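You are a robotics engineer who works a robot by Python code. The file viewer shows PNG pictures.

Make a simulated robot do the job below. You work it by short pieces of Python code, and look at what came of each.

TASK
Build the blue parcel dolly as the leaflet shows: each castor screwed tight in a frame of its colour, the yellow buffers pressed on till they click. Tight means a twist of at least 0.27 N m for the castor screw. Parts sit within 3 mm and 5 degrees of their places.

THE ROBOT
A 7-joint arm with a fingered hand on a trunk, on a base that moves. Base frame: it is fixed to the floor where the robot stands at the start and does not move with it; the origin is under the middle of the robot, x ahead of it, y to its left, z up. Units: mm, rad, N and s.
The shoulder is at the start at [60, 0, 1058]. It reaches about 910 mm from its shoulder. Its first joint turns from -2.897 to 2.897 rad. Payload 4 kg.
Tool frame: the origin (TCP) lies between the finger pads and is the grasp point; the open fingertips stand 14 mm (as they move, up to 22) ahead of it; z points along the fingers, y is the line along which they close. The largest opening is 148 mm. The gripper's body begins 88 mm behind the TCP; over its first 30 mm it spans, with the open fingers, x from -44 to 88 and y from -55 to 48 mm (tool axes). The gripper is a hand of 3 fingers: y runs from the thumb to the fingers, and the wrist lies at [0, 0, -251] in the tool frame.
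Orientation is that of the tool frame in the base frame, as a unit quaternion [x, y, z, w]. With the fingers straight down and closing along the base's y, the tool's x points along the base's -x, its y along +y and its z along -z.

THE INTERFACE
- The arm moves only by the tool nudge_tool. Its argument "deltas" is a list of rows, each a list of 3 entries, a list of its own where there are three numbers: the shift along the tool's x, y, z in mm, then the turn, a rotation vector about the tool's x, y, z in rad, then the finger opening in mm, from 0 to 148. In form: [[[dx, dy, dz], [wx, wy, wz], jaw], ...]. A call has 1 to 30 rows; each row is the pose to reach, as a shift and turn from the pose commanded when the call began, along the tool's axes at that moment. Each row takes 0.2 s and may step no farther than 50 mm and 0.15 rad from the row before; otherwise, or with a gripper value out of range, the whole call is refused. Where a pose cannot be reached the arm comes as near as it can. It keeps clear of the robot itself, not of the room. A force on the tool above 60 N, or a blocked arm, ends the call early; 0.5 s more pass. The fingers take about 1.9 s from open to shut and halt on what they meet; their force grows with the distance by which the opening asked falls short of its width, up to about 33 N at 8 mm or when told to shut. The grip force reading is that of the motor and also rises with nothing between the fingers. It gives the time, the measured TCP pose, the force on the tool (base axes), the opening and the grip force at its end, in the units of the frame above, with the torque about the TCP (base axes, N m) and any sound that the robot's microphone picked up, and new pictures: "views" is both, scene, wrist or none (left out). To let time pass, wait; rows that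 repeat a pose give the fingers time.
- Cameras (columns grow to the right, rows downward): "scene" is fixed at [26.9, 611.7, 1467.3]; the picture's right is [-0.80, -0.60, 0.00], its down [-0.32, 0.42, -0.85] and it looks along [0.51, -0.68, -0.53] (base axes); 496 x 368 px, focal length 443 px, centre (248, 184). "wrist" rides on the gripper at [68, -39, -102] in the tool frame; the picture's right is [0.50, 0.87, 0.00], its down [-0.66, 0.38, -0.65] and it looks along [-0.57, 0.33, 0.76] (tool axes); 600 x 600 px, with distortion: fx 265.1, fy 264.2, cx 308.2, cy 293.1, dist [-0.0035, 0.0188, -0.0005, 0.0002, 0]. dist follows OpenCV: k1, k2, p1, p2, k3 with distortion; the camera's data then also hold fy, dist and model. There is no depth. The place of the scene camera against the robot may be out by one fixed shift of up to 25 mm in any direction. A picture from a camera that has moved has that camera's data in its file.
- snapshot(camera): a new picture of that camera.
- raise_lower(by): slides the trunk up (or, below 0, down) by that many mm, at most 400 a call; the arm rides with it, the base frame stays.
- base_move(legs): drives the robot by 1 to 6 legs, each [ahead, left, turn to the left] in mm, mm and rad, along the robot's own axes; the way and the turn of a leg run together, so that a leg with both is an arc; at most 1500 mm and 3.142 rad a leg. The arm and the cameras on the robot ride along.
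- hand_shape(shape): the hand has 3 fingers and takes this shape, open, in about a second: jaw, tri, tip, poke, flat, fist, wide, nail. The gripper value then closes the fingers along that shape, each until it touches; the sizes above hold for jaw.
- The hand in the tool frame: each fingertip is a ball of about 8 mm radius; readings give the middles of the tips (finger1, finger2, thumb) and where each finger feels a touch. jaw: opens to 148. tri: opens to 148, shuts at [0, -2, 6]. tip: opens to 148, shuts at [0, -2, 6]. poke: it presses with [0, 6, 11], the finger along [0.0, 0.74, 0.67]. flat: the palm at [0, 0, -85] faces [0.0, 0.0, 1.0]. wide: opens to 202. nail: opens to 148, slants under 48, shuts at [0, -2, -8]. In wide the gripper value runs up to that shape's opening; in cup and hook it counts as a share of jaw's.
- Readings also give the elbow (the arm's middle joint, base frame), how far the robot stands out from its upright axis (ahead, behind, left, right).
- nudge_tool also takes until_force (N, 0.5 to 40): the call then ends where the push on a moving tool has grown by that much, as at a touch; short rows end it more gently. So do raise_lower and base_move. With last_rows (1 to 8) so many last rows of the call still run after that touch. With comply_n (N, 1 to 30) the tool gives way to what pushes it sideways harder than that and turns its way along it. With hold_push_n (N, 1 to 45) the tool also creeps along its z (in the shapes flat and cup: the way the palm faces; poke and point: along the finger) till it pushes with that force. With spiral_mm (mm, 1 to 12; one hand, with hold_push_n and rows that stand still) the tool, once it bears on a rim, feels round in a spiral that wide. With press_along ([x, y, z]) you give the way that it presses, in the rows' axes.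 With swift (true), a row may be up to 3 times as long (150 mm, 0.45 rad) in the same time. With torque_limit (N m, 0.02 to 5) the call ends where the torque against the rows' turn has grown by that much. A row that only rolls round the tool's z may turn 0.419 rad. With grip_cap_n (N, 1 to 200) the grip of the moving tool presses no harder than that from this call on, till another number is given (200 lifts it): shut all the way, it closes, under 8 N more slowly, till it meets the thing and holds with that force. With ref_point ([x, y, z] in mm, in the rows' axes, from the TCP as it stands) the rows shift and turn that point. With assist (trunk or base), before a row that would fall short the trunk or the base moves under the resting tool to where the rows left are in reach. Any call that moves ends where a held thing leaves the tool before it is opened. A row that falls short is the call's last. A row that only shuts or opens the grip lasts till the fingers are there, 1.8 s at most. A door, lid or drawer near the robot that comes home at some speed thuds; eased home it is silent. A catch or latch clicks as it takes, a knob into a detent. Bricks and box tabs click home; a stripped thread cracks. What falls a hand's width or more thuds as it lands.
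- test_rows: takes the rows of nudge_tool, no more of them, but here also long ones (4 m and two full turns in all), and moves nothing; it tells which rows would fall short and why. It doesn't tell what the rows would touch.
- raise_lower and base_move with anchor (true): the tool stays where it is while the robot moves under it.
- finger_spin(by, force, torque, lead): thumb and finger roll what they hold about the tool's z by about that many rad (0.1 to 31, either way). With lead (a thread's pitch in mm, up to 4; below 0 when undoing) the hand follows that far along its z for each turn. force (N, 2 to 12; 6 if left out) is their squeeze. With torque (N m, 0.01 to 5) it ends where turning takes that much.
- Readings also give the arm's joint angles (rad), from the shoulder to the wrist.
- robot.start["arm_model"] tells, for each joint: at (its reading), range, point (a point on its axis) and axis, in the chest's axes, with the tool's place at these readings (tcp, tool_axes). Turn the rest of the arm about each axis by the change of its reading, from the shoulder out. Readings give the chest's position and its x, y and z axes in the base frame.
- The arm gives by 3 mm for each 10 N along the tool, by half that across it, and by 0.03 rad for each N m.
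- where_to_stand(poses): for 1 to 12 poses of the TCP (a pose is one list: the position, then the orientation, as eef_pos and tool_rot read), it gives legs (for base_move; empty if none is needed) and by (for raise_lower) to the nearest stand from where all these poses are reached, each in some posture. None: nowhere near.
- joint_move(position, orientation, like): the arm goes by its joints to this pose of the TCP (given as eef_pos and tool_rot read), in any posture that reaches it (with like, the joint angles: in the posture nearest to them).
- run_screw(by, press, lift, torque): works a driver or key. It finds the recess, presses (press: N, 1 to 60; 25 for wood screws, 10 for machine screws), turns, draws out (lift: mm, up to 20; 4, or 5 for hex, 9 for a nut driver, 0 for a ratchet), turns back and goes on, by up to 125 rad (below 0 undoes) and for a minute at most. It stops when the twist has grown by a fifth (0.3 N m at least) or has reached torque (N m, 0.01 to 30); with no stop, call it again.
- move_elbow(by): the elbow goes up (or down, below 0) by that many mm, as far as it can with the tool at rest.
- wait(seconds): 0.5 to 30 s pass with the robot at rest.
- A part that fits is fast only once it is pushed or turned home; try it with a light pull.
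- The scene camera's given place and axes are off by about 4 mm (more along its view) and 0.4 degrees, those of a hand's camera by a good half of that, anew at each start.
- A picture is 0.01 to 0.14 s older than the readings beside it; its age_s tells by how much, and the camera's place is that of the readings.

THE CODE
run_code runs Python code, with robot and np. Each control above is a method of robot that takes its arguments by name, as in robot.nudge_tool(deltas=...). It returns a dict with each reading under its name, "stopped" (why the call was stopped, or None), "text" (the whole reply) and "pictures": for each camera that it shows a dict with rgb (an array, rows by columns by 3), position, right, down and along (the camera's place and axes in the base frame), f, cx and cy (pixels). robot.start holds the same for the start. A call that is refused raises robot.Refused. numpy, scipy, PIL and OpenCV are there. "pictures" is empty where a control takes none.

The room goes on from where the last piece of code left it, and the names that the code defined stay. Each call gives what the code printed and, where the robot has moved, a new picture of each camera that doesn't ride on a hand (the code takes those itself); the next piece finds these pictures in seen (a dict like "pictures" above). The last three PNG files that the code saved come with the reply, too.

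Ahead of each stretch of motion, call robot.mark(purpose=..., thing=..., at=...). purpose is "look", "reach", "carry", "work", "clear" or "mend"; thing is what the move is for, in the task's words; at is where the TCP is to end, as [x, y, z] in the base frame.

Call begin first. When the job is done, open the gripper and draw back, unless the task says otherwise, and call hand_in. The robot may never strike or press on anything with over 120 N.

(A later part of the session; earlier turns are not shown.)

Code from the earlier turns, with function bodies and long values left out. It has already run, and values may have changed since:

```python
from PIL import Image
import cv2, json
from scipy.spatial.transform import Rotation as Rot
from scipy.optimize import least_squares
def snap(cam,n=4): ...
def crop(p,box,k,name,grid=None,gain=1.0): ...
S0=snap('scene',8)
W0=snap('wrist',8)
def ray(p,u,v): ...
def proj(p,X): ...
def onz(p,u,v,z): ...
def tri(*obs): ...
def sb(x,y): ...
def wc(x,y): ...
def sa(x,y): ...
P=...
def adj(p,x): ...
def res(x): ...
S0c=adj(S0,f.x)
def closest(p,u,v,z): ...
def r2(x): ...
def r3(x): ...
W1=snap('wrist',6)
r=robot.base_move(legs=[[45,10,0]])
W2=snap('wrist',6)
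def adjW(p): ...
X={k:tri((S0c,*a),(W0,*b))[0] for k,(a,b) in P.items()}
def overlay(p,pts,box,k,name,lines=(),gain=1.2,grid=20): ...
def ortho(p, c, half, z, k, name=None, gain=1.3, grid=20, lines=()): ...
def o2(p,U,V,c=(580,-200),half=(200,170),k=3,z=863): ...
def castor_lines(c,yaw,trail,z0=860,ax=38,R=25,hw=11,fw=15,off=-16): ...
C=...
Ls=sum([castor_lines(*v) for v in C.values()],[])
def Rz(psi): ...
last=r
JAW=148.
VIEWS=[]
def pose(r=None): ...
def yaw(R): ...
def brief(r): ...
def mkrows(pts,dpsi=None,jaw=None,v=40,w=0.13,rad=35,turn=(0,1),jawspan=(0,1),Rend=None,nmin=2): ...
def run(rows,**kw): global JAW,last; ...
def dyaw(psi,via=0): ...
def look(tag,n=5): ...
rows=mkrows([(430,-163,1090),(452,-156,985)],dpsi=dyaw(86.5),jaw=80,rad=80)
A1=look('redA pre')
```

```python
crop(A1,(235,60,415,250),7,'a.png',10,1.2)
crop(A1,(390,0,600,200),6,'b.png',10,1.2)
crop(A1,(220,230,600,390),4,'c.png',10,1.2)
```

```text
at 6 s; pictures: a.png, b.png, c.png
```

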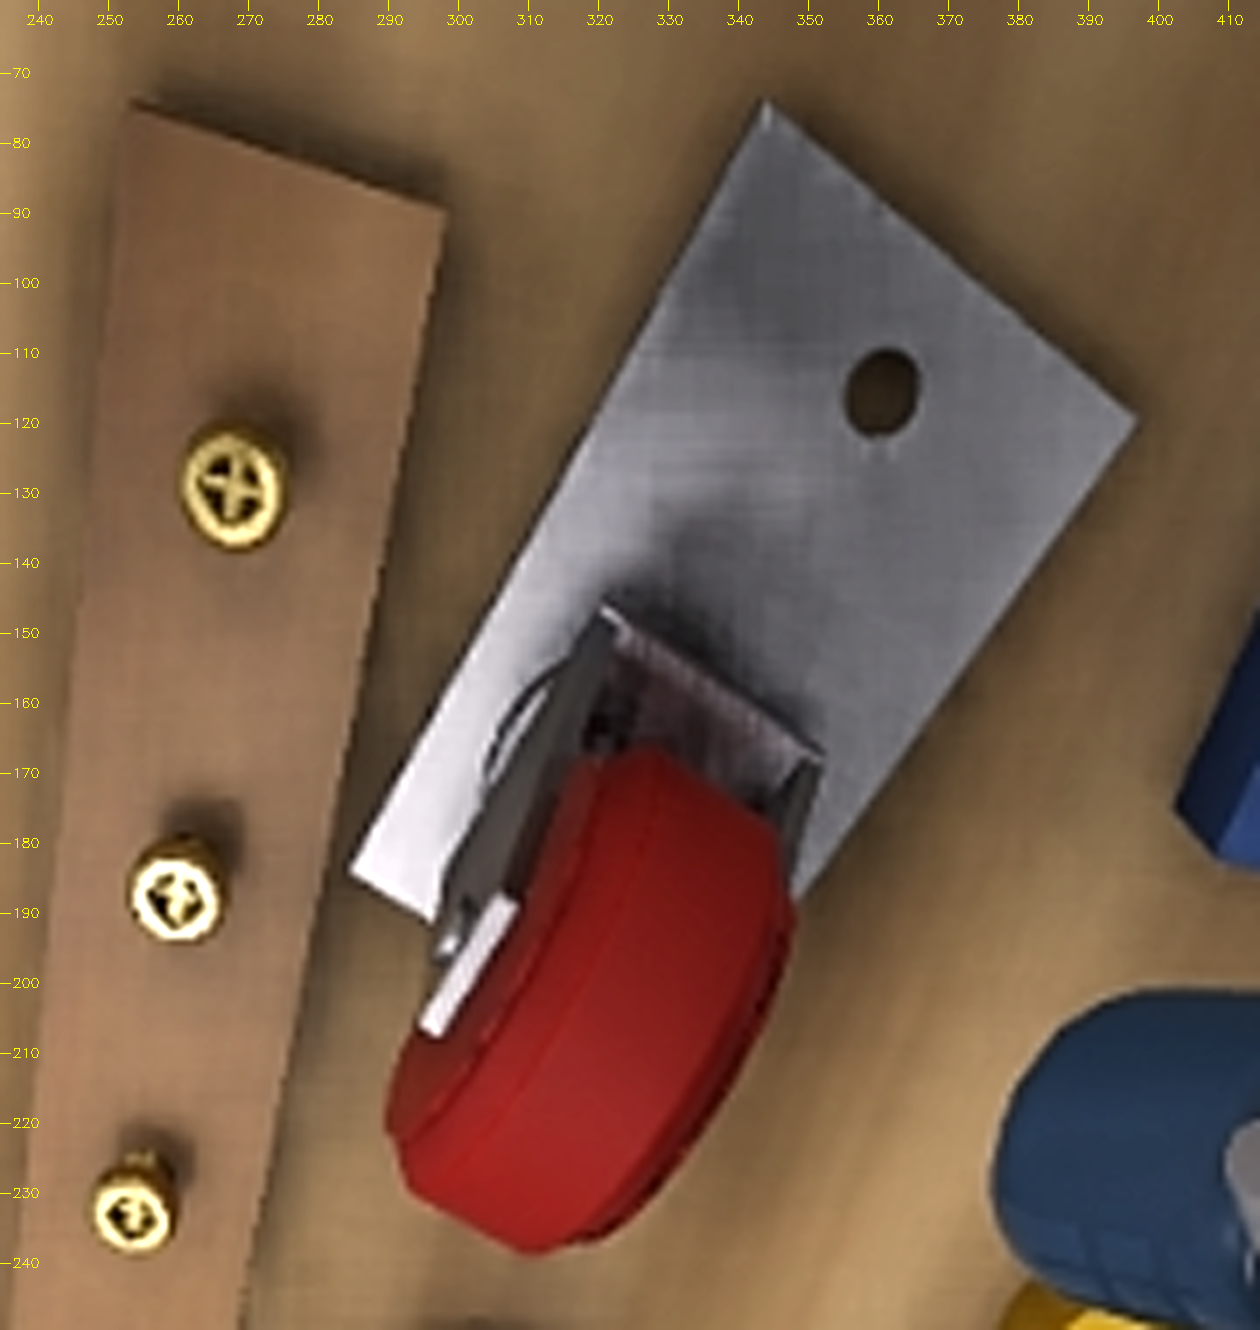

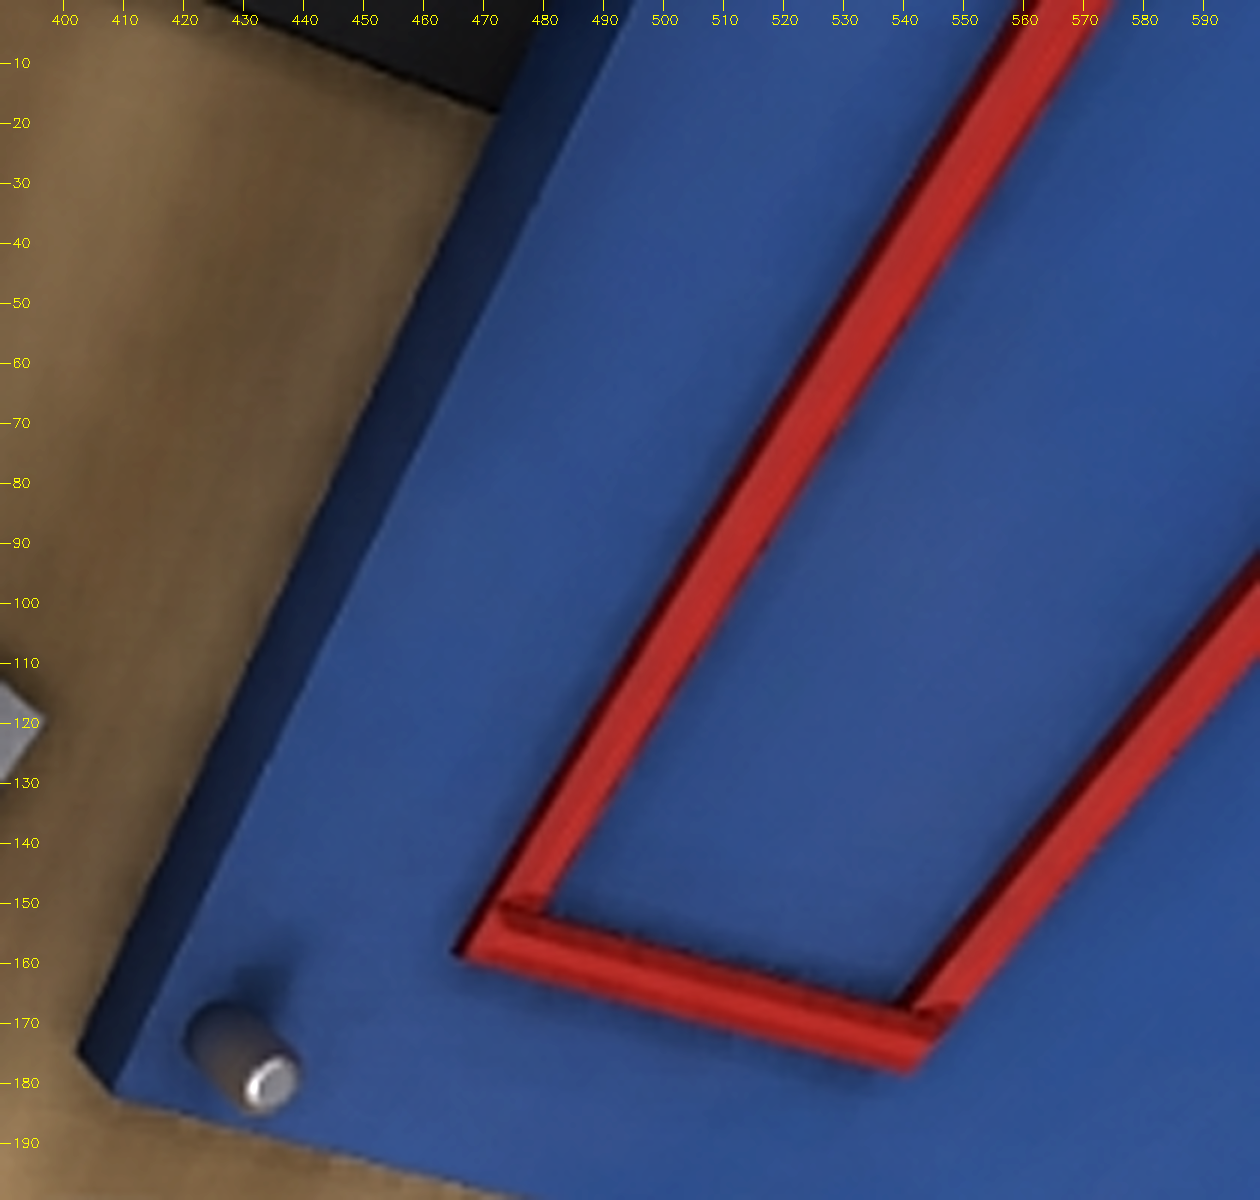

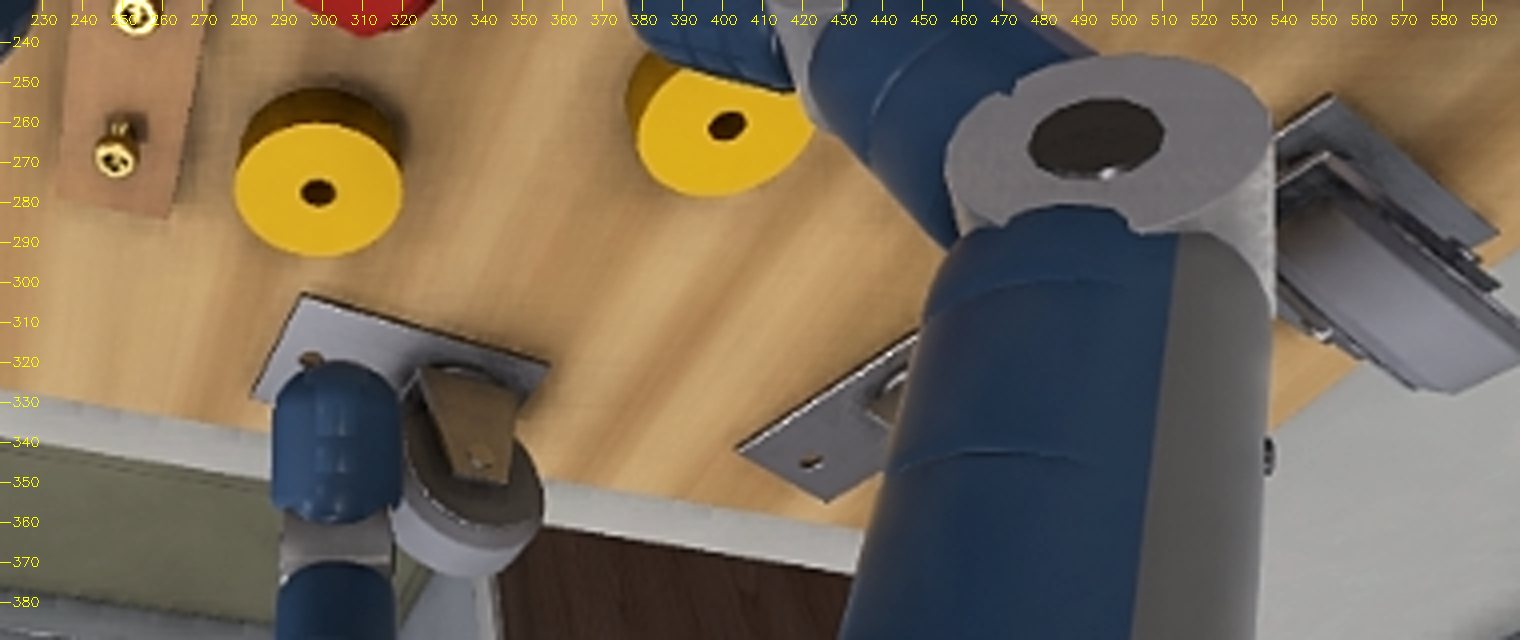

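```python
def dark(p,u,v,r=4):
    g=p['rgb'].astype(float).sum(2)
    for it in range(3):
        x0,y0=int(round(u)),int(round(v)); ys,xs=np.mgrid[y0-r:y0+r+1,x0-r:x0+r+1]; a=g[ys,xs]
        m=np.hypot(xs-u,ys-v)<=r+.3; ring=m&(np.hypot(xs-u,ys-v)>r-1.2)
        bg=np.median(a[ring]); w=np.clip((bg-a)/(bg-a[m].min())-.25,0,.5)*m
        u,v=(w*xs).sum()/w.sum(),(w*ys).sum()/w.sum()
    return float(u),float(v)
V={'S0':S0,'W0':W0,'W1':W1,'W2':W2,'A1':A1}
OB=[]
def add(pt,view,uv,s=0.4): OB.append((pt,view,np.array(uv,float),s))
X['holeRf']=np.array([681.5,26.5,878.6]); X['buf3']=X['buf3']
for k in ['buf1','buf2','buf3','buf4','holeRn','holeGf','holeGn','holeRf']:
    for vn,pp in (('S0',S0c),('W0',W0),('W1',W1),('W2',W2)):
        if k=='holeRf' and vn=='W0': continue
        u,v=proj(pp,X[k])[0]; d=dark(V[vn],u,v,3 if (vn=='S0' or k[0]=='h') else 4); add(k,vn,d,.25)
cz=lambda box,k:(lambda x,y:(box[0]+x/k-.5,box[1]+y/k-.5))
a=cz((235,60),7); b=cz((390,0),6); c=cz((220,230),4)
add('buf1','A1',dark(A1,*c(318,192),7),.25); add('buf2','A1',dark(A1,*c(727,125),7),.25)
add('redA_hole','A1',dark(A1,*a(882,393),9),.3); add('redB_hole','A1',c(810,461),.6); 
for k in ['redA_hole','redB_hole','greyA_hole','pinRn','deckRn']:
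    add(k,'S0',P[k][0],.6); add(k,'W0',P[k][1],.6)
add('pinRn','A1',b(272,1082),.5); add('deckRn','A1',b(112,1097),.7)
for k,uv in zip(['scr4','scr3','scr2','scr1'],[a(233,487),a(176,898),a(132,1216),c(115,161)]):
    add(k,'A1',uv,.5); add(k,'W0',P[k][1],1.0); add(k,'S0',P[k][0],1.0)
w8=cz((165,230),8); s9=cz((175,130),9)
for k,ua,uw,us in [('rA1',a(767,98),w8(1268,383),s9(988,797)),('rA2',a(1139,419),w8(1158,508),s9(843,724)),('rA3',a(350,872),w8(978,220),s9(1174,655))]:
    add(k,'A1',ua,.5); add(k,'W0',uw,.7); add(k,'S0',us,.8)
def camM(p): return np.stack([p['right'],p['down'],p['along']],1)
def cor(p,he,dv=None):
    q=dict(p); M=camM(p); q['position']=np.array(p['position'])+M@he[:3]; M=M@Rot.from_rotvec(he[3:]).as_matrix()
    if dv is not None: q['position']=q['position']+dv[:3]; M=Rot.from_rotvec(dv[3:]).as_matrix()@M
    q['right'],q['down'],q['along']=M.T; return q
def BA(verbose=True):
    global HE,SC,DV,XB,VC
    pts=sorted({o[0] for o in OB}); wv=sorted({o[1] for o in OB if o[1]!='S0'})
    X0=[]
    for k in pts:
        ob=[((S0c if o[1]=='S0' else V[o[1]]),*o[2]) for o in OB if o[0]==k]
        X0.append(tri(*ob)[0] if len(ob)>1 else X[k])
    byv={v:[o for o in OB if o[1]==v] for v in wv+['S0']}
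    idx={v:np.array([pts.index(o[0]) for o in byv[v]]) for v in byv}; uv={v:np.array([o[2] for o in byv[v]]) for v in byv}; sg={v:np.array([o[3] for o in byv[v]])[:,None] for v in byv}
    sc=np.array([1,1,1,.001,.001,.001])
    def un(x):
        he=x[:6]*sc; s=x[6:12]*sc; dv={v:x[12+6*i:18+6*i]*sc for i,v in enumerate(wv)}; Xs=x[12+6*len(wv):].reshape(-1,3)
        cams={v:cor(V[v],he,dv[v]) for v in wv}; cams['S0']=adj(S0,s); return he,s,dv,Xs,cams
    def rr(x):
        he,s,dv,Xs,cams=un(x); r=[((proj(cams[v],Xs[idx[v]])-uv[v])/sg[v]).ravel() for v in byv]
        r+=[x[:3]/2.0,x[3:6]/4,x[6:9]/15,x[9:12]/6,(x[12:12+6*len(wv)].reshape(-1,6)/[.6,.6,.6,1.5,1.5,1.5]).ravel()]
        return np.concatenate(r)
    f=least_squares(rr,np.r_[np.zeros(12+6*len(wv)),np.ravel(X0)],loss='soft_l1',f_scale=2)
    HE,SC,DV,Xs,VC=un(f.x); XB=dict(zip(pts,Xs))
    cov=np.linalg.inv(f.jac.T@f.jac); sd=np.sqrt(np.diag(cov))
    print('HE',f.x[:6],'+-',sd[:6],'SC',f.x[6:12],'rms',np.std(f.fun))
    if verbose:
        for v in wv: print(v,DV[v]/sc)
        for i,k in enumerate(pts): print(k,XB[k],'+-',sd[12+6*len(wv)+3*i:][:3],{o[1]:round(float(np.linalg.norm(proj(VC[o[1]],XB[k])[0]-o[2])),1) for o in OB if o[0]==k})
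BA()
p,R=pose(A1['r']); print(R.T@(A1['position']-p), R.T@(VC['A1']['position']-p))
```

```text
HE [ 0.6  0.6  0.3 -0.7  4.6  1.8] +- [1.3 1.7 1.7 2.7 3.3 3.2] SC [ 1.1  4.8 -8.8 -4.5  8.2 -1.7] rms 1.2261473357324828
A1 [ 0.  -0.1 -0.1  0.1 -0.4 -0.1]
W0 [ 0.6  0.6  0.3 -1.  -1.4  0.8]
W1 [-0.5 -0.7 -0.1 -0.2  1.2  0.1]
W2 [-0.1  0.1 -0.1  1.4  0.3 -0.5]
buf1 [ 480.3 -233.9  877.2] +- [1.  0.9 2.7] {'S0': 1.0, 'W0': 0.2, 'W1': 0.1, 'W2': 0.1, 'A1': 0.3}
buf2 [ 556.8 -172.7  879. ] +- [1.5 1.1 3. ] {'S0': 0.2, 'W0': 0.1, 'W1': 0.1, 'W2': 0.2, 'A1': 0.1}
buf3 [ 626.3 -150.5  878.9] +- [2.1 1.3 3.2] {'S0': 0.1, 'W0': 0.1, 'W1': 0.0, 'W2': 0.1}
buf4 [638.2 338.8 869.9] +- [3.5 4.1 4.4] {'S0': 0.3, 'W0': 2.0, 'W1': 2.5, 'W2': 1.5}
deckRn [ 513.9 -113.8  879.8] +- [1.6 1.2 3.4] {'S0': 0.4, 'W0': 0.5, 'A1': 0.2}
greyA_hole [ 506.6 -301.   869.1] +- [2.2 1.5 3.6] {'S0': 0.4, 'W0': 0.3}
holeGf [645.6 183.9 880.5] +- [3.  3.  3.8] {'S0': 0.3, 'W0': 0.2, 'W1': 0.2, 'W2': 0.2}
holeGn [513.8 152.8 880.5] +- [2.1 2.6 3.6] {'S0': 0.2, 'W0': 0.3, 'W1': 0.2, 'W2': 0.2}
holeRf [680.8  30.7 881.2] +- [2.8 2.1 3.6] {'S0': 0.1, 'W1': 0.1, 'W2': 0.1}
holeRn [550.   -0.9 880.8] +- [1.8 1.7 3.3] {'S0': 0.0, 'W0': 0.3, 'W1': 0.2, 'W2': 0.1}
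pinRn [ 519.2 -101.9  900.2] +- [1.7 1.2 3.3] {'S0': 0.3, 'W0': 0.4, 'A1': 0.1}
rA1 [438.9 -81.5 864.4] +- [1.1 1.2 3.4] {'A1': 0.0, 'W0': 0.0, 'S0': 0.2}
rA2 [485.2 -85.5 865.1] +- [1.4 1.2 3.6] {'A1': 0.1, 'W0': 0.5, 'S0': 0.2}
rA3 [ 432.  -161.4  865.7] +- [1.  1.1 3.2] {'A1': 0.1, 'W0': 0.2, 'S0': 0.4}
redA_hole [460.7 -95.2 866.3] +- [1.1 1.1 3.3] {'A1': 0.0, 'S0': 0.2, 'W0': 0.3}
redB_hole [ 678.7 -271.7  865. ] +- [2.8 1.9 3.4] {'A1': 0.3, 'S0': 0.9, 'W0': 0.2}
scr1 [ 431.7 -245.   880.3] +- [1.  1.6 3.2] {'A1': 0.2, 'W0': 1.1, 'S0': 1.0}
scr2 [ 423.4 -206.6  879.6] +- [1.  1.4 3.2] {'A1': 0.1, 'W0': 0.7, 'S0': 0.6}
scr3 [ 415.  -167.9  879.4] +- [1.  1.2 3.3] {'A1': 0.1, 'W0': 0.4, 'S0': 0.4}
scr4 [ 406.7 -128.9  879.5] +- [1.  1.1 3.4] {'A1': 0.0, 'W0': 0.1, 'S0': 0.2}
[  67.6  -40.  -101.7] [  67.3  -39.2 -101.7]
at 6 s; pictures: none, as the robot has not moved
```

```python
OB=[o for o in OB if not (o[0]=='buf4' or (o[0]=='buf1' and o[1]=='S0'))]
for vn,uv in [('S0',P['buf4'][0]),('W0',P['buf4'][1]),('W2',(160+1018/4-.5,130+899/4-.5))]: add('buf4',vn,uv,.5)
BA(False); print({k:XB[k] for k in XB})
from scipy.spatial import ConvexHull
def wheel_pts(c,yawd,zp,ax,off,R,hw,R2,hw2):
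    a=np.radians(yawd); u=np.array([np.cos(a),np.sin(a),0]); v=np.array([-u[1],u[0],0]); Z=np.array([0,0,1.]); o=np.array([c[0],c[1],zp])+off*u+ax*Z
    t=np.linspace(0,2*np.pi,60)[:,None]
    return [o+s*h*v+r*(np.cos(t)*u+np.sin(t)*Z) for s in(1,-1) for r,h in((R,hw),(R2,hw2))]
def redsup(p,box,dirs):
    x0,y0,x1,y1=box; im=cv2.resize(p['rgb'][y0:y1,x0:x1],None,fx=6,fy=6,interpolation=cv2.INTER_CUBIC).astype(float)
    m=((im[...,0]>2.6*im[...,1])&(im[...,0]>45)).astype(np.uint8); nl,lab,st,_=cv2.connectedComponentsWithStats(m); m=lab==1+np.argmax(st[1:,4])
    ys,xs=np.nonzero(m); q=np.stack([x0+(xs+.5)/6-.5,y0+(ys+.5)/6-.5],1); return (q@dirs.T).max(0)
cA=(XB['rA2']+XB['rA3'])/2; yA=np.degrees(np.arctan2(*(XB['rA1']-XB['rA3'])[1::-1])); print(cA,yA)
def dirs(a,b): t=np.radians(np.arange(a,b+1,10)); return np.stack([np.cos(t),np.sin(t)],1)
data=[('A1',(280,155,360,245),dirs(-20,180)),('W0',(262,260,303,298),dirs(10,220)),('W2',(275,218,310,252),dirs(10,220)),('S0',(282,174,308,203),dirs(170,340))]
sup=[redsup(V[v],bx,d) for v,bx,d in data]
def rw(x): 
    Wp=np.vstack(wheel_pts(cA[:2]+x[6]*np.array([1,0]),yA,cA[2],*x[:6])); return np.concatenate([(proj(VC[v],Wp)@d.T).max(0)-s for (v,bx,d),s in zip(data,sup)])
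f=least_squares(rw,[37,-30,25,7,21,11,0]); print(f.x,np.std(f.fun)); WH=f.x
print(tri((VC['A1'],*a(500,895)),(VC['W0'],*w8(1015,400))),tri((VC['A1'],*a(418,1024)),(VC['W0'],*w8(955,375))), tri((VC['A1'],*a(450,943)),(VC['W0'],*w8(990,366))))
overlay(VC['A1'],[],(275,60,415,250),6,'a.png',wheel_pts(cA,yA,cA[2],*WH[:6]))
```

```text
HE [ 1.3  0.1 -0.1 -0.5  2.6  1.6] +- [1.3 1.6 1.7 2.6 3.1 3.1] SC [-2.4  3.2 -8.3  1.1  3.9 -0.2] rms 0.2948126245593006
{'buf1': array([ 480.5, -234.5,  876. ]), 'buf2': array([ 558.7, -173.1,  876.1]), 'buf3': array([ 628.7, -150.6,  875.9]), 'buf4': array([636.1, 342.2, 873.6]), 'deckRn': array([ 515.3, -113.5,  876.9]), 'greyA_hole': array([ 509.2, -302.2,  864.4]), 'holeGf': array([647.3, 184.7, 878.7]), 'holeGn': array([514.9, 153.5, 878.5]), 'holeRf': array([682.9,  31. , 878.8]), 'holeRn': array([551.4,  -0.3, 878.4]), 'pinRn': array([ 520.8, -101.5,  897.6]), 'rA1': array([439.3, -80.7, 861.8]), 'rA2': array([486.2, -84.8, 862.4]), 'rA3': array([ 432.3, -161.5,  863.2]), 'redA_hole': array([461.4, -94.6, 863.5]), 'redB_hole': array([ 681.4, -273. ,  862.2]), 'scr1': array([ 431.8, -245.8,  878.2]), 'scr2': array([ 423.5, -207.1,  877.4]), 'scr3': array([ 415.1, -168.1,  877. ]), 'scr4': array([ 406.7, -128.7,  877.1])}
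[ 459.2 -123.2  862.8] 85.00863646919196
[ 35.1 -29.1  24.3   6.7  20.3  11.5  -0.1] 0.17545509290007236
(array([ 443.3, -143.8,  904.2]), [0.5, 0.5]) (array([ 441.6, -158.3,  906.6]), [0.9, 0.9]) (array([ 441.3, -151.4,  899.7]), [0.1, 0.1])
at 6 s; pictures: a.png
```

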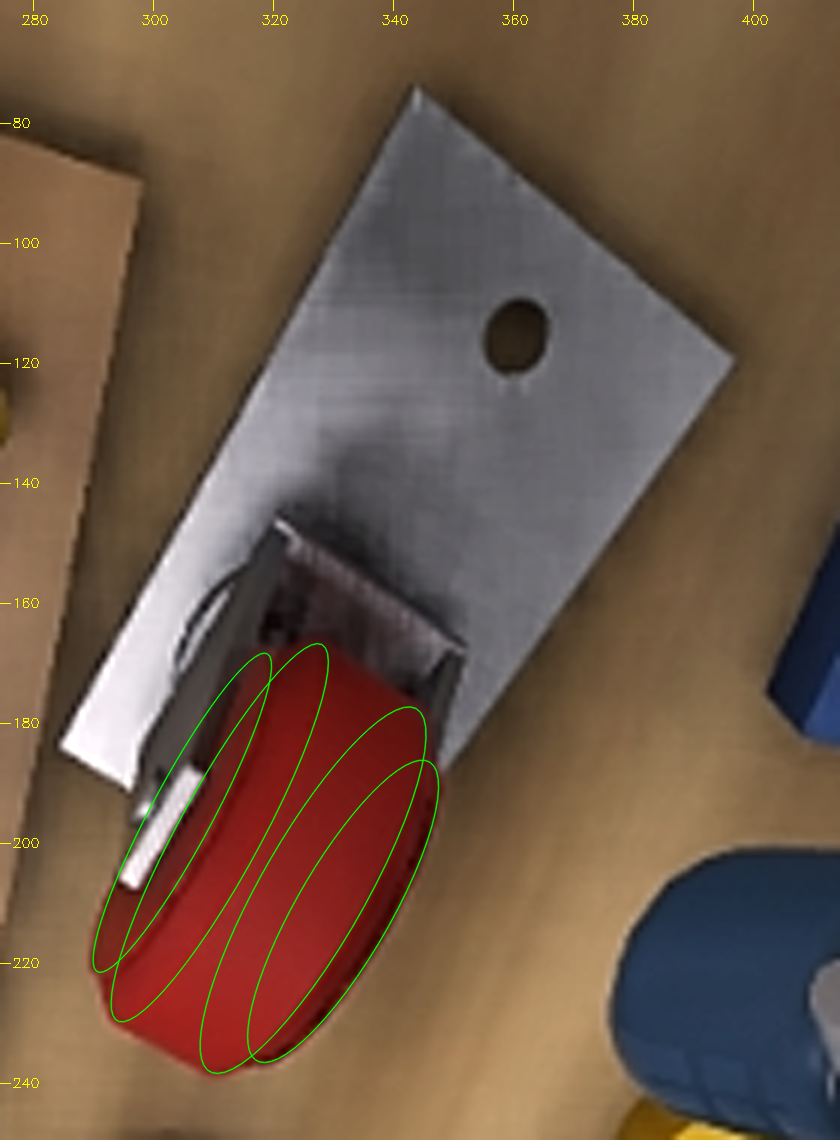

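```python
def uv_(yawd): a=np.radians(yawd); return np.array([np.cos(a),np.sin(a),0]),np.array([-np.sin(a),np.cos(a),0])
u,v=uv_(yA); g=cA-29.3*u+5*Rz(yA)[:,1]; g[2]=902; print(g)
robot.mark(purpose='reach',thing='red castor',at=[float(x) for x in g])
run(mkrows([g+[0,0,35],g],dpsi=dyaw(yA),jaw=64,v=22,rad=25))
A2=look('redA at')
overlay(cor(A2,HE),[],(100,60,500,400),3,'a.png',wheel_pts(cA,yA,cA[2],*WH[:6]))
```

```text
[ 461.6 -152.8  902. ]
pos [ 463.5 -152.6  901.8] yaw 84.8 tilt [-0.2 -0.5] F [-1.2, 0.4, -0.5] T [0.02, 0.04, 0.03] open 60.6 gf 0.0 stop None
   q [0.209, 0.527, -0.253, 2.096, 0.232, 0.541, -0.538] tips [[32.8, 19.3, 6.1], [-33.7, 19.4, 5.8], [0.2, -39.4, 5.9]]
   > joints allow a turn about the tool's z of: [4.363, -3.665]
at 8 s; pictures: scene, a.png
```

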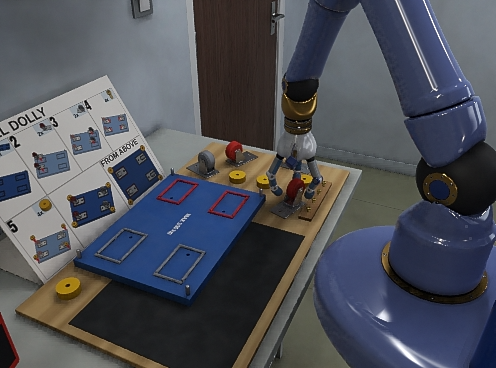

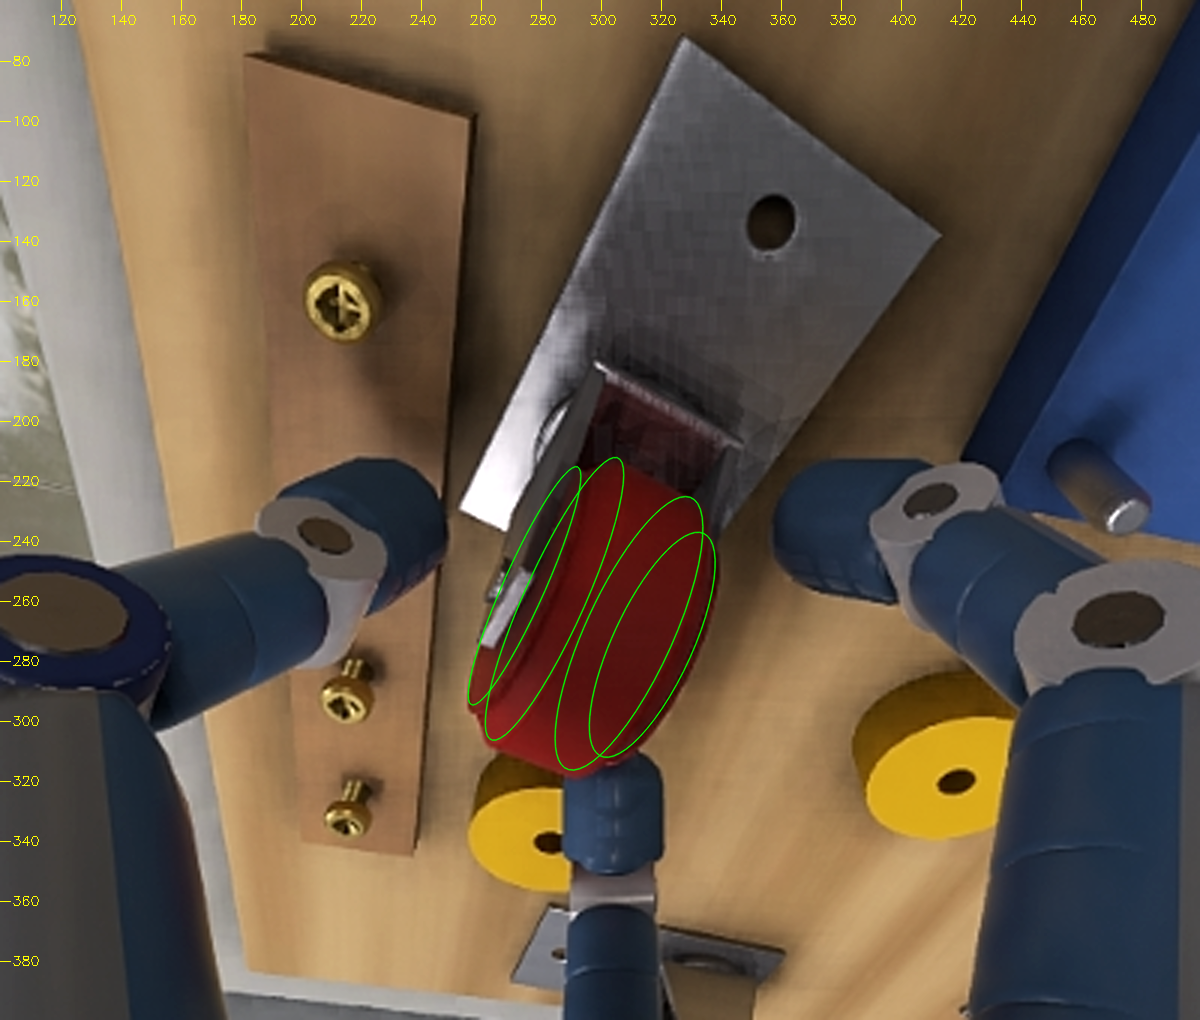

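```python
V['A2']=A2; d=cz((100,60),3)
for k,uv in [('rA1',d(686,36)),('rA2',d(943,236)),('rA3',d(459,508)),('scr4',d(340,305)),('scr2',d(346,705)),('scr1',d(347,824)),('pinRn',d(1128,515))]: add(k,'A2',uv,.6)
add('redA_hole','A2',dark(A2,*d(771,224),13),.4); add('buf2','A2',dark(A2,*d(956,781),10),.4)
BA(False); print({k:XB[k] for k in XB}); print(DV['A2'])
run([[[0,0,0],[0,0,0],0]],grip_cap_n=16)
A3=look('redA held'); crop(A3,(100,60,500,400),3,'a.png',20,1.2);
```

```text
HE [ 0.8  0.1 -0.2 -1.3  3.   2.2] +- [1.2 1.6 1.7 2.5 3.1 3.1] SC [-1.4  0.9 -8.2  1.9  3.4 -0.7] rms 0.3353453396319756
{'buf1': array([ 480.4, -234.6,  876.8]), 'buf2': array([ 558.3, -173.3,  877.1]), 'buf3': array([ 628.2, -151. ,  877. ]), 'buf4': array([635.6, 340.8, 875.3]), 'deckRn': array([ 515.1, -113.9,  878. ]), 'greyA_hole': array([ 508.9, -302.2,  865.3]), 'holeGf': array([646.8, 183.7, 880.1]), 'holeGn': array([514.7, 152.7, 879.9]), 'holeRf': array([682.2,  30.3, 880.1]), 'holeRn': array([551.1,  -0.9, 879.6]), 'pinRn': array([ 520.3, -101.7,  899.1]), 'rA1': array([439.5, -81.3, 862.7]), 'rA2': array([486.1, -85.4, 864.3]), 'rA3': array([ 432.1, -161.7,  863.8]), 'redA_hole': array([461.3, -94.9, 864.2]), 'redB_hole': array([ 680.8, -273.1,  863.4]), 'scr1': array([ 431.8, -246. ,  878.9]), 'scr2': array([ 423.5, -207. ,  878.8]), 'scr3': array([ 415.1, -168.3,  877.8]), 'scr4': array([ 406.7, -128.8,  878.8])}
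[-0.3  0.2 -0.2  0.   0.   0. ]
pos [ 463.7 -152.9  902.3] yaw 84.8 tilt [-0.  -0.5] F [1.3, 0.0, 0.7] T [0.01, -0.01, 0.02] open 37.6 gf 10.6 stop None
   q [0.209, 0.527, -0.253, 2.096, 0.232, 0.541, -0.538] tips [[23.2, 14.4, 6.4], [-20.8, 12.1, 5.5], [0.1, -28.7, 5.9]]
   > mean force: [0.15, 0.14, 0.11]
   > touch: [[18.7, 10.2, 8.3], [-18.5, 6.6, 6.2], -]
   > joints allow a turn about the tool's z of: [4.363, -3.665]
at 10 s; pictures: scene, a.png
```

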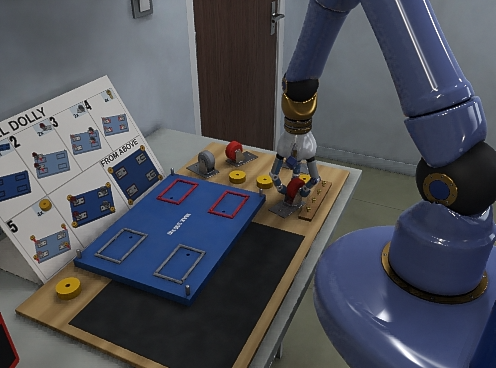

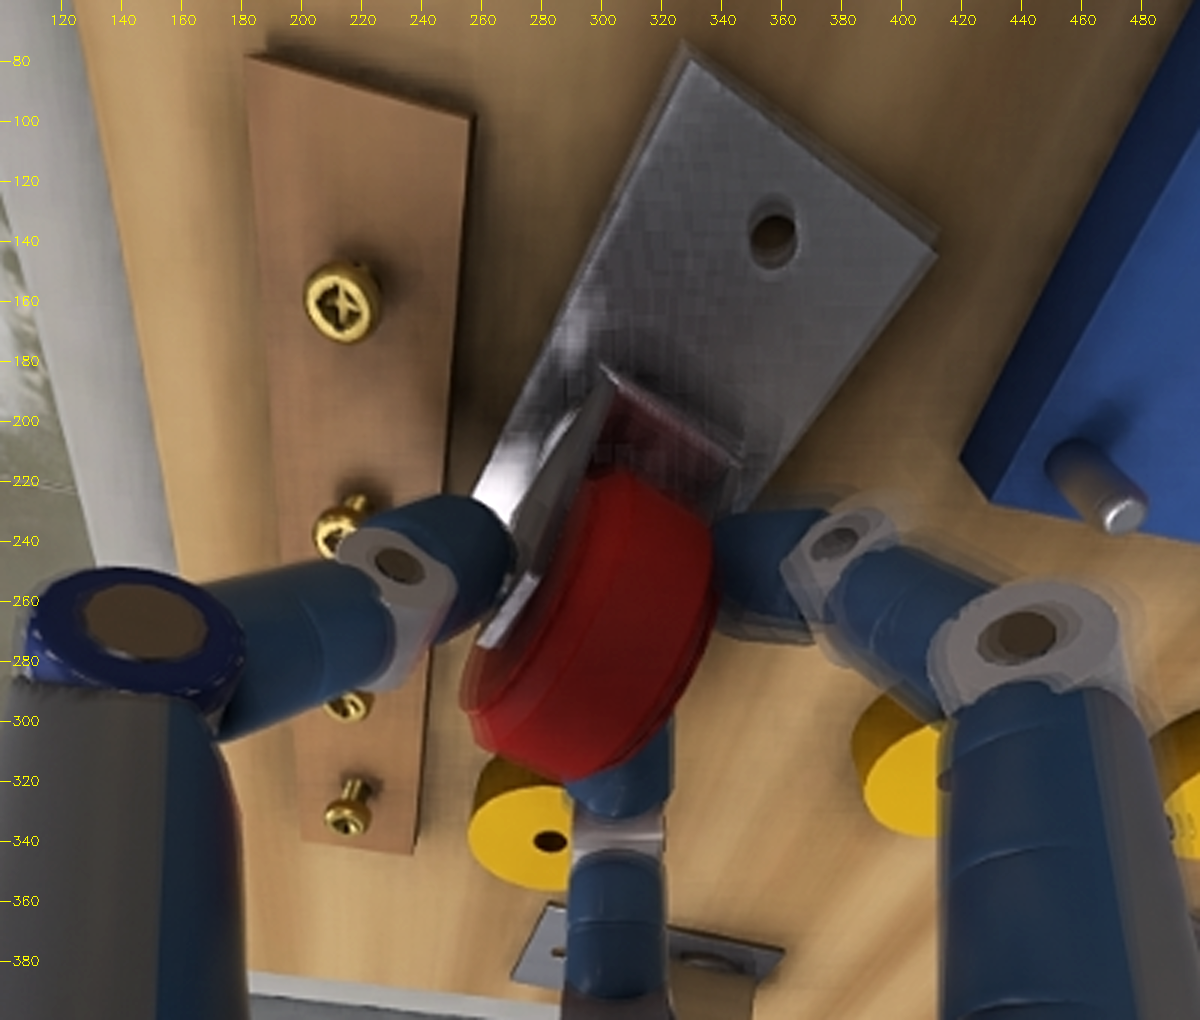

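```python
s=robot.snapshot(camera='wrist'); print(s['text'])
last=robot.wait(seconds=0.5); brief(last)
A3=look('redA held'); crop(A3,(100,60,500,400),3,'a.png',20,1.2);
```

```text
taken
pos [ 463.4 -152.5  902. ] yaw 84.8 tilt [-0.1 -0.4] F [0.1, -0.5, -1.0] T [0.07, -0.02, -0.02] open 34.6 gf 15.2 stop None
   q [0.211, 0.527, -0.251, 2.096, 0.234, 0.541, -0.539] tips [[18.1, 12.5, 5.1], [-14.1, 10.5, 4.2], [0.3, -26.4, 5.8]]
   > mean force: [0.24, 1.06, 0.08]
   > touch: [[16.4, 9.1, 8.2], [-10.8, 6.7, 3.7], [0.3, -20.9, 4.6]]
at 10 s; pictures: scene, a.png
```

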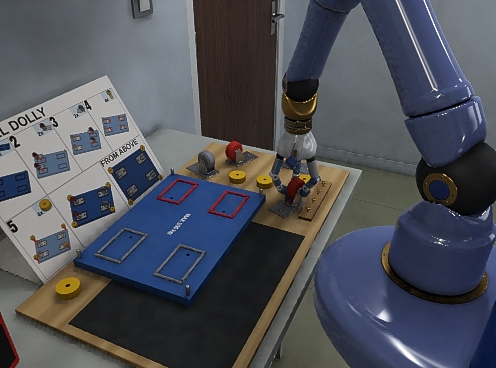

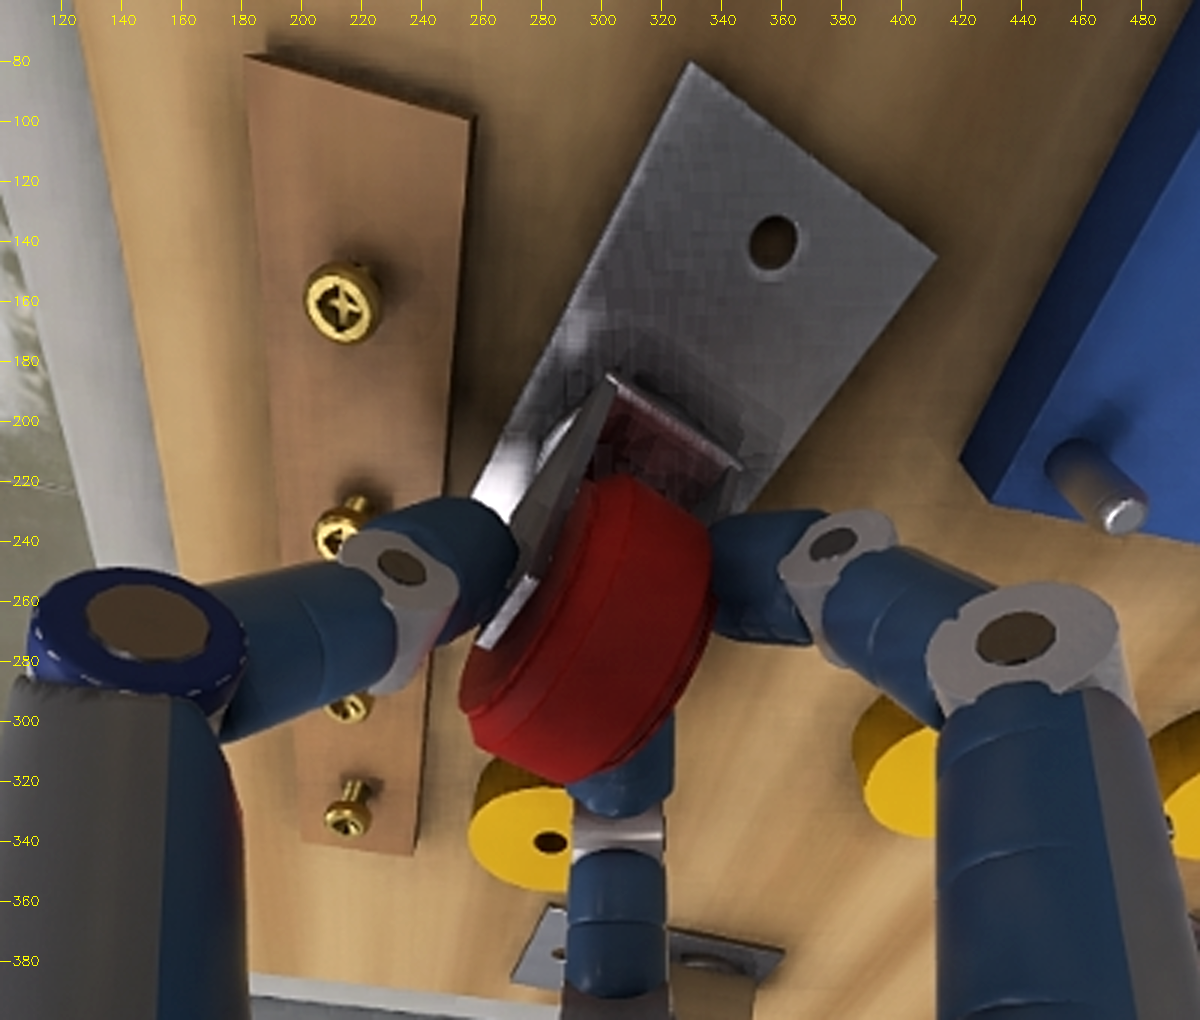

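```python
from scipy.ndimage import map_coordinates, gaussian_filter
def edgefit(cam,model,x0,sig,rs=(6,3,2,1.5),chan=None):
    # model(x)-> (pts Nx3, tangents Nx3); returns x, rms
    im=gaussian_filter(np.sqrt(cam['rgb'].astype(float)),(.6,.6,0)); x=np.array(x0,float); x0=x.copy(); sig=np.array(sig,float)
    for r in rs:
        Pm,T=model(x); q=proj(cam,Pm); t=proj(cam,Pm+.1*T)-q; t/=np.linalg.norm(t,axis=1)[:,None]; nn=np.stack([-t[:,1],t[:,0]],1)
        ss=np.arange(-r-.5,r+.51,.125); pp=q[:,None]+ss[None,:,None]*nn[:,None]
        val=np.stack([map_coordinates(im[...,c],[pp[...,1],pp[...,0]],order=3,mode='nearest') for c in range(3)],-1)
        if chan is not None: val=val@np.array(chan,float).reshape(3,-1)
        gr=np.linalg.norm(val[:,8:]-val[:,:-8],axis=2); s2=ss[4:-4]; j=gr.argmax(1)
        ok=(j>0)&(j<len(s2)-1)&(gr.max(1)>.25)&(q>2).all(1)&(q<597).all(1); tg=q+s2[j][:,None]*nn
        f=least_squares(lambda x:np.r_[(((proj(cam,model(x)[0])-tg)*nn).sum(1)/.6)[ok],(x-x0)/sig],x,loss='cauchy',f_scale=1.5,x_scale=sig); x=f.x
    e=f.fun[:ok.sum()]*.6
    return x,(round(float(np.median(abs(e))),2),int(ok.sum()),len(ok))
def seg(a,b,n=20): a=np.array(a,float); b=np.array(b,float); return a+np.linspace(0,1,n)[:,None]*(b-a),np.tile((b-a)/np.linalg.norm(b-a),(n,1))
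def circ(c,r,n=24,a0=0,a1=360):
    t=np.radians(np.linspace(a0,a1,n,endpoint=False)); return np.array(c)+r*np.stack([np.cos(t),np.sin(t),0*t],1),np.stack([-np.sin(t),np.cos(t),0*t],1)
def join(L): return np.vstack([a for a,b in L]),np.vstack([b for a,b in L])
def body(x): return np.array(x[:3]),(Rot.from_rotvec([np.radians(x[4]),np.radians(x[5]),0])*Rot.from_rotvec([0,0,np.radians(x[3])])).as_matrix()
def placed(loc):
    def m(x):
        Pm,T=loc(x) if callable(loc) else loc; o,R=body(x); return o+Pm@R.T,T@R.T
    return m
# plate coordinates: origin at the hole's middle on the plate's top, +x toward the near end
def plate_loc(E=11.6,Hw=23.3,rh=3.3,l=-45,r_=-45): return join([seg((E-1,Hw,0),(l,Hw,0),30),seg((E,Hw-1,0),(E,-Hw+1,0),25),seg((E-1,-Hw,0),(r_,-Hw,0),30),circ((0,0,0),rh)])
def plate_lines(x,E=11.6,Hw=23.3):
    o,R=body(x); return [o+np.array([(E,Hw,0),(E,-Hw,0),(E-80.6,-Hw,0),(E-80.6,Hw,0),(E,Hw,0)])@R.T,o+circ((0,0,0),3.3,25,0,375)[0]@R.T]
cA2=cor(A2,HE); cA3=cor(A3,HE)
x,e=edgefit(cA2,placed(lambda x:plate_loc(*x[6:9])),[461.3,-94.9,864,85,0,0,11.6,23.3,3.3],[3,3,.1,3,.1,.1,1,1,1]); print(x,e); PL=x[6:9]; xA2=x
x,e=edgefit(cA3,placed(plate_loc(*PL)),[462,-98,864,84,0,0],[3,3,2,3,2,2]); print(x,e); xA3=x
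overlay(cA3,[],(200,60,440,300),5,'a.png',plate_lines(x))
def inhand(view,x):
    p,R=pose(view['r']); o,Rb=body(x); return R.T@(o-p),R.T@Rb
IH=inhand(A3,x); print(IH[0],np.degrees(Rot.from_matrix(IH[1]@np.diag([1,-1,-1])).as_rotvec()))
def tcp_for(IH,hole,yawd,level=True):
    Rb=Rot.from_rotvec([0,0,np.radians(yawd)]).as_matrix(); R=Rb@IH[1].T
    if not level: R=Rz(yaw(R))
    return np.array(hole)-R@IH[0],R
DY=103.25
print(tcp_for(IH,XB['holeRn']+[0,0,3],DY,False))
```

```text
[461.8 -95.4 864.   85.   -0.   -0.   11.8  23.5   3.7] (0.12, 109, 109)
[463.7 -97.4 863.9  84.1  -0.3  -0.2] (0.12, 106, 109)
[55.2 -4.6 37.8] [-0.2  0.1  0.7]
(array([568.9, -53.4, 920.4]), array([[-0.2,  1. ,  0. ],
       [ 1. ,  0.2,  0. ],
       [ 0. ,  0. , -1. ]]))
at 10 s; pictures: a.png
```

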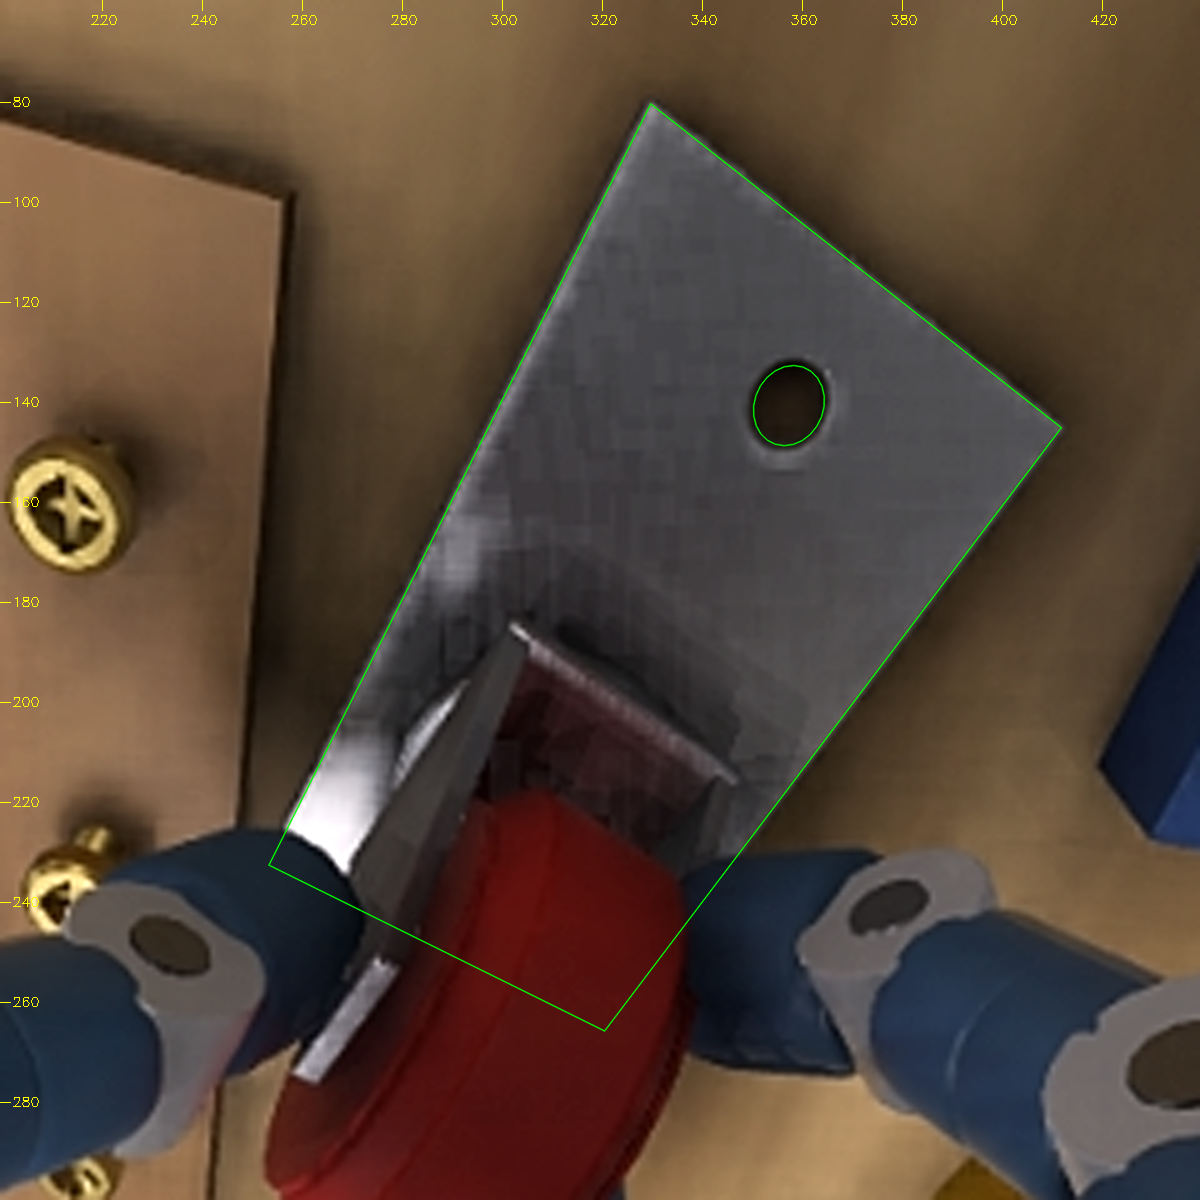

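```python
def meas(r=None):
    r=r or last; return np.array(r['eef_pos'],float),Rot.from_quat(r['tool_rot']).as_matrix()
CMD=meas()
def pose(r=None): return meas(r) if r is not None else CMD
def run(rows,blend=.3,**kw):
    global last,JAW,CMD
    last=robot.nudge_tool(deltas=rows,**kw); JAW=rows[-1][2]
    p,R=CMD; p=p+R@np.array(rows[-1][0]); R=R@Rot.from_rotvec(rows[-1][1]).as_matrix(); pm,Rm=meas()
    if last['stopped'] or 'hold_push_n' in kw or 'comply_n' in kw or np.linalg.norm(pm-p)>6: CMD=(pm,Rm)
    else:
        print('dev',pm-p,np.degrees(Rot.from_matrix(Rm@R.T).as_rotvec()))
        CMD=(p+blend*(pm-p),Rot.from_rotvec(blend*Rot.from_matrix(Rm@R.T).as_rotvec()).as_matrix()@R)
    brief(last); return last
g,Rg=tcp_for(IH,XB['holeRn']+[0,0,3],DY,False); p0=CMD[0]
rows=mkrows([p0+[0,0,62],[g[0],g[1],964],g+[0,0,14]],dpsi=dyaw(yaw(Rg)),v=28,rad=28,turn=(.2,.85))
robot.mark(purpose='carry',thing='red castor',at=[float(x) for x in g])
run(rows); A4=look('redA hover'); cA4=cor(A4,HE)
crop(A4,(100,0,600,400),3,'a.png',20,1.2);
```

```text
dev [-1.1 -0.4  1.2] [ 0.1 -0.2 -0.1]
pos [567.8 -53.8 935.6] yaw 103.8 tilt [0.2 0.1] F [-0.4, 0.5, -1.8] T [-0.01, -0.04, 0.02] open 34.8 gf 16.2 stop None
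   q [0.016, 0.597, -0.157, 1.801, 0.133, 0.749, -0.483] tips [[18.6, 8.8, 4.3], [-13.2, 8.6, 3.8], [-0.1, -27.1, 5.2]]
   > touch: [[16.9, 4.9, 5.0], [-13.4, 3.4, 3.5], [0.2, -22.5, 4.5]]
   > joints allow a turn about the tool's z of: [4.189, -3.491]
at 13 s; pictures: scene, a.png
```

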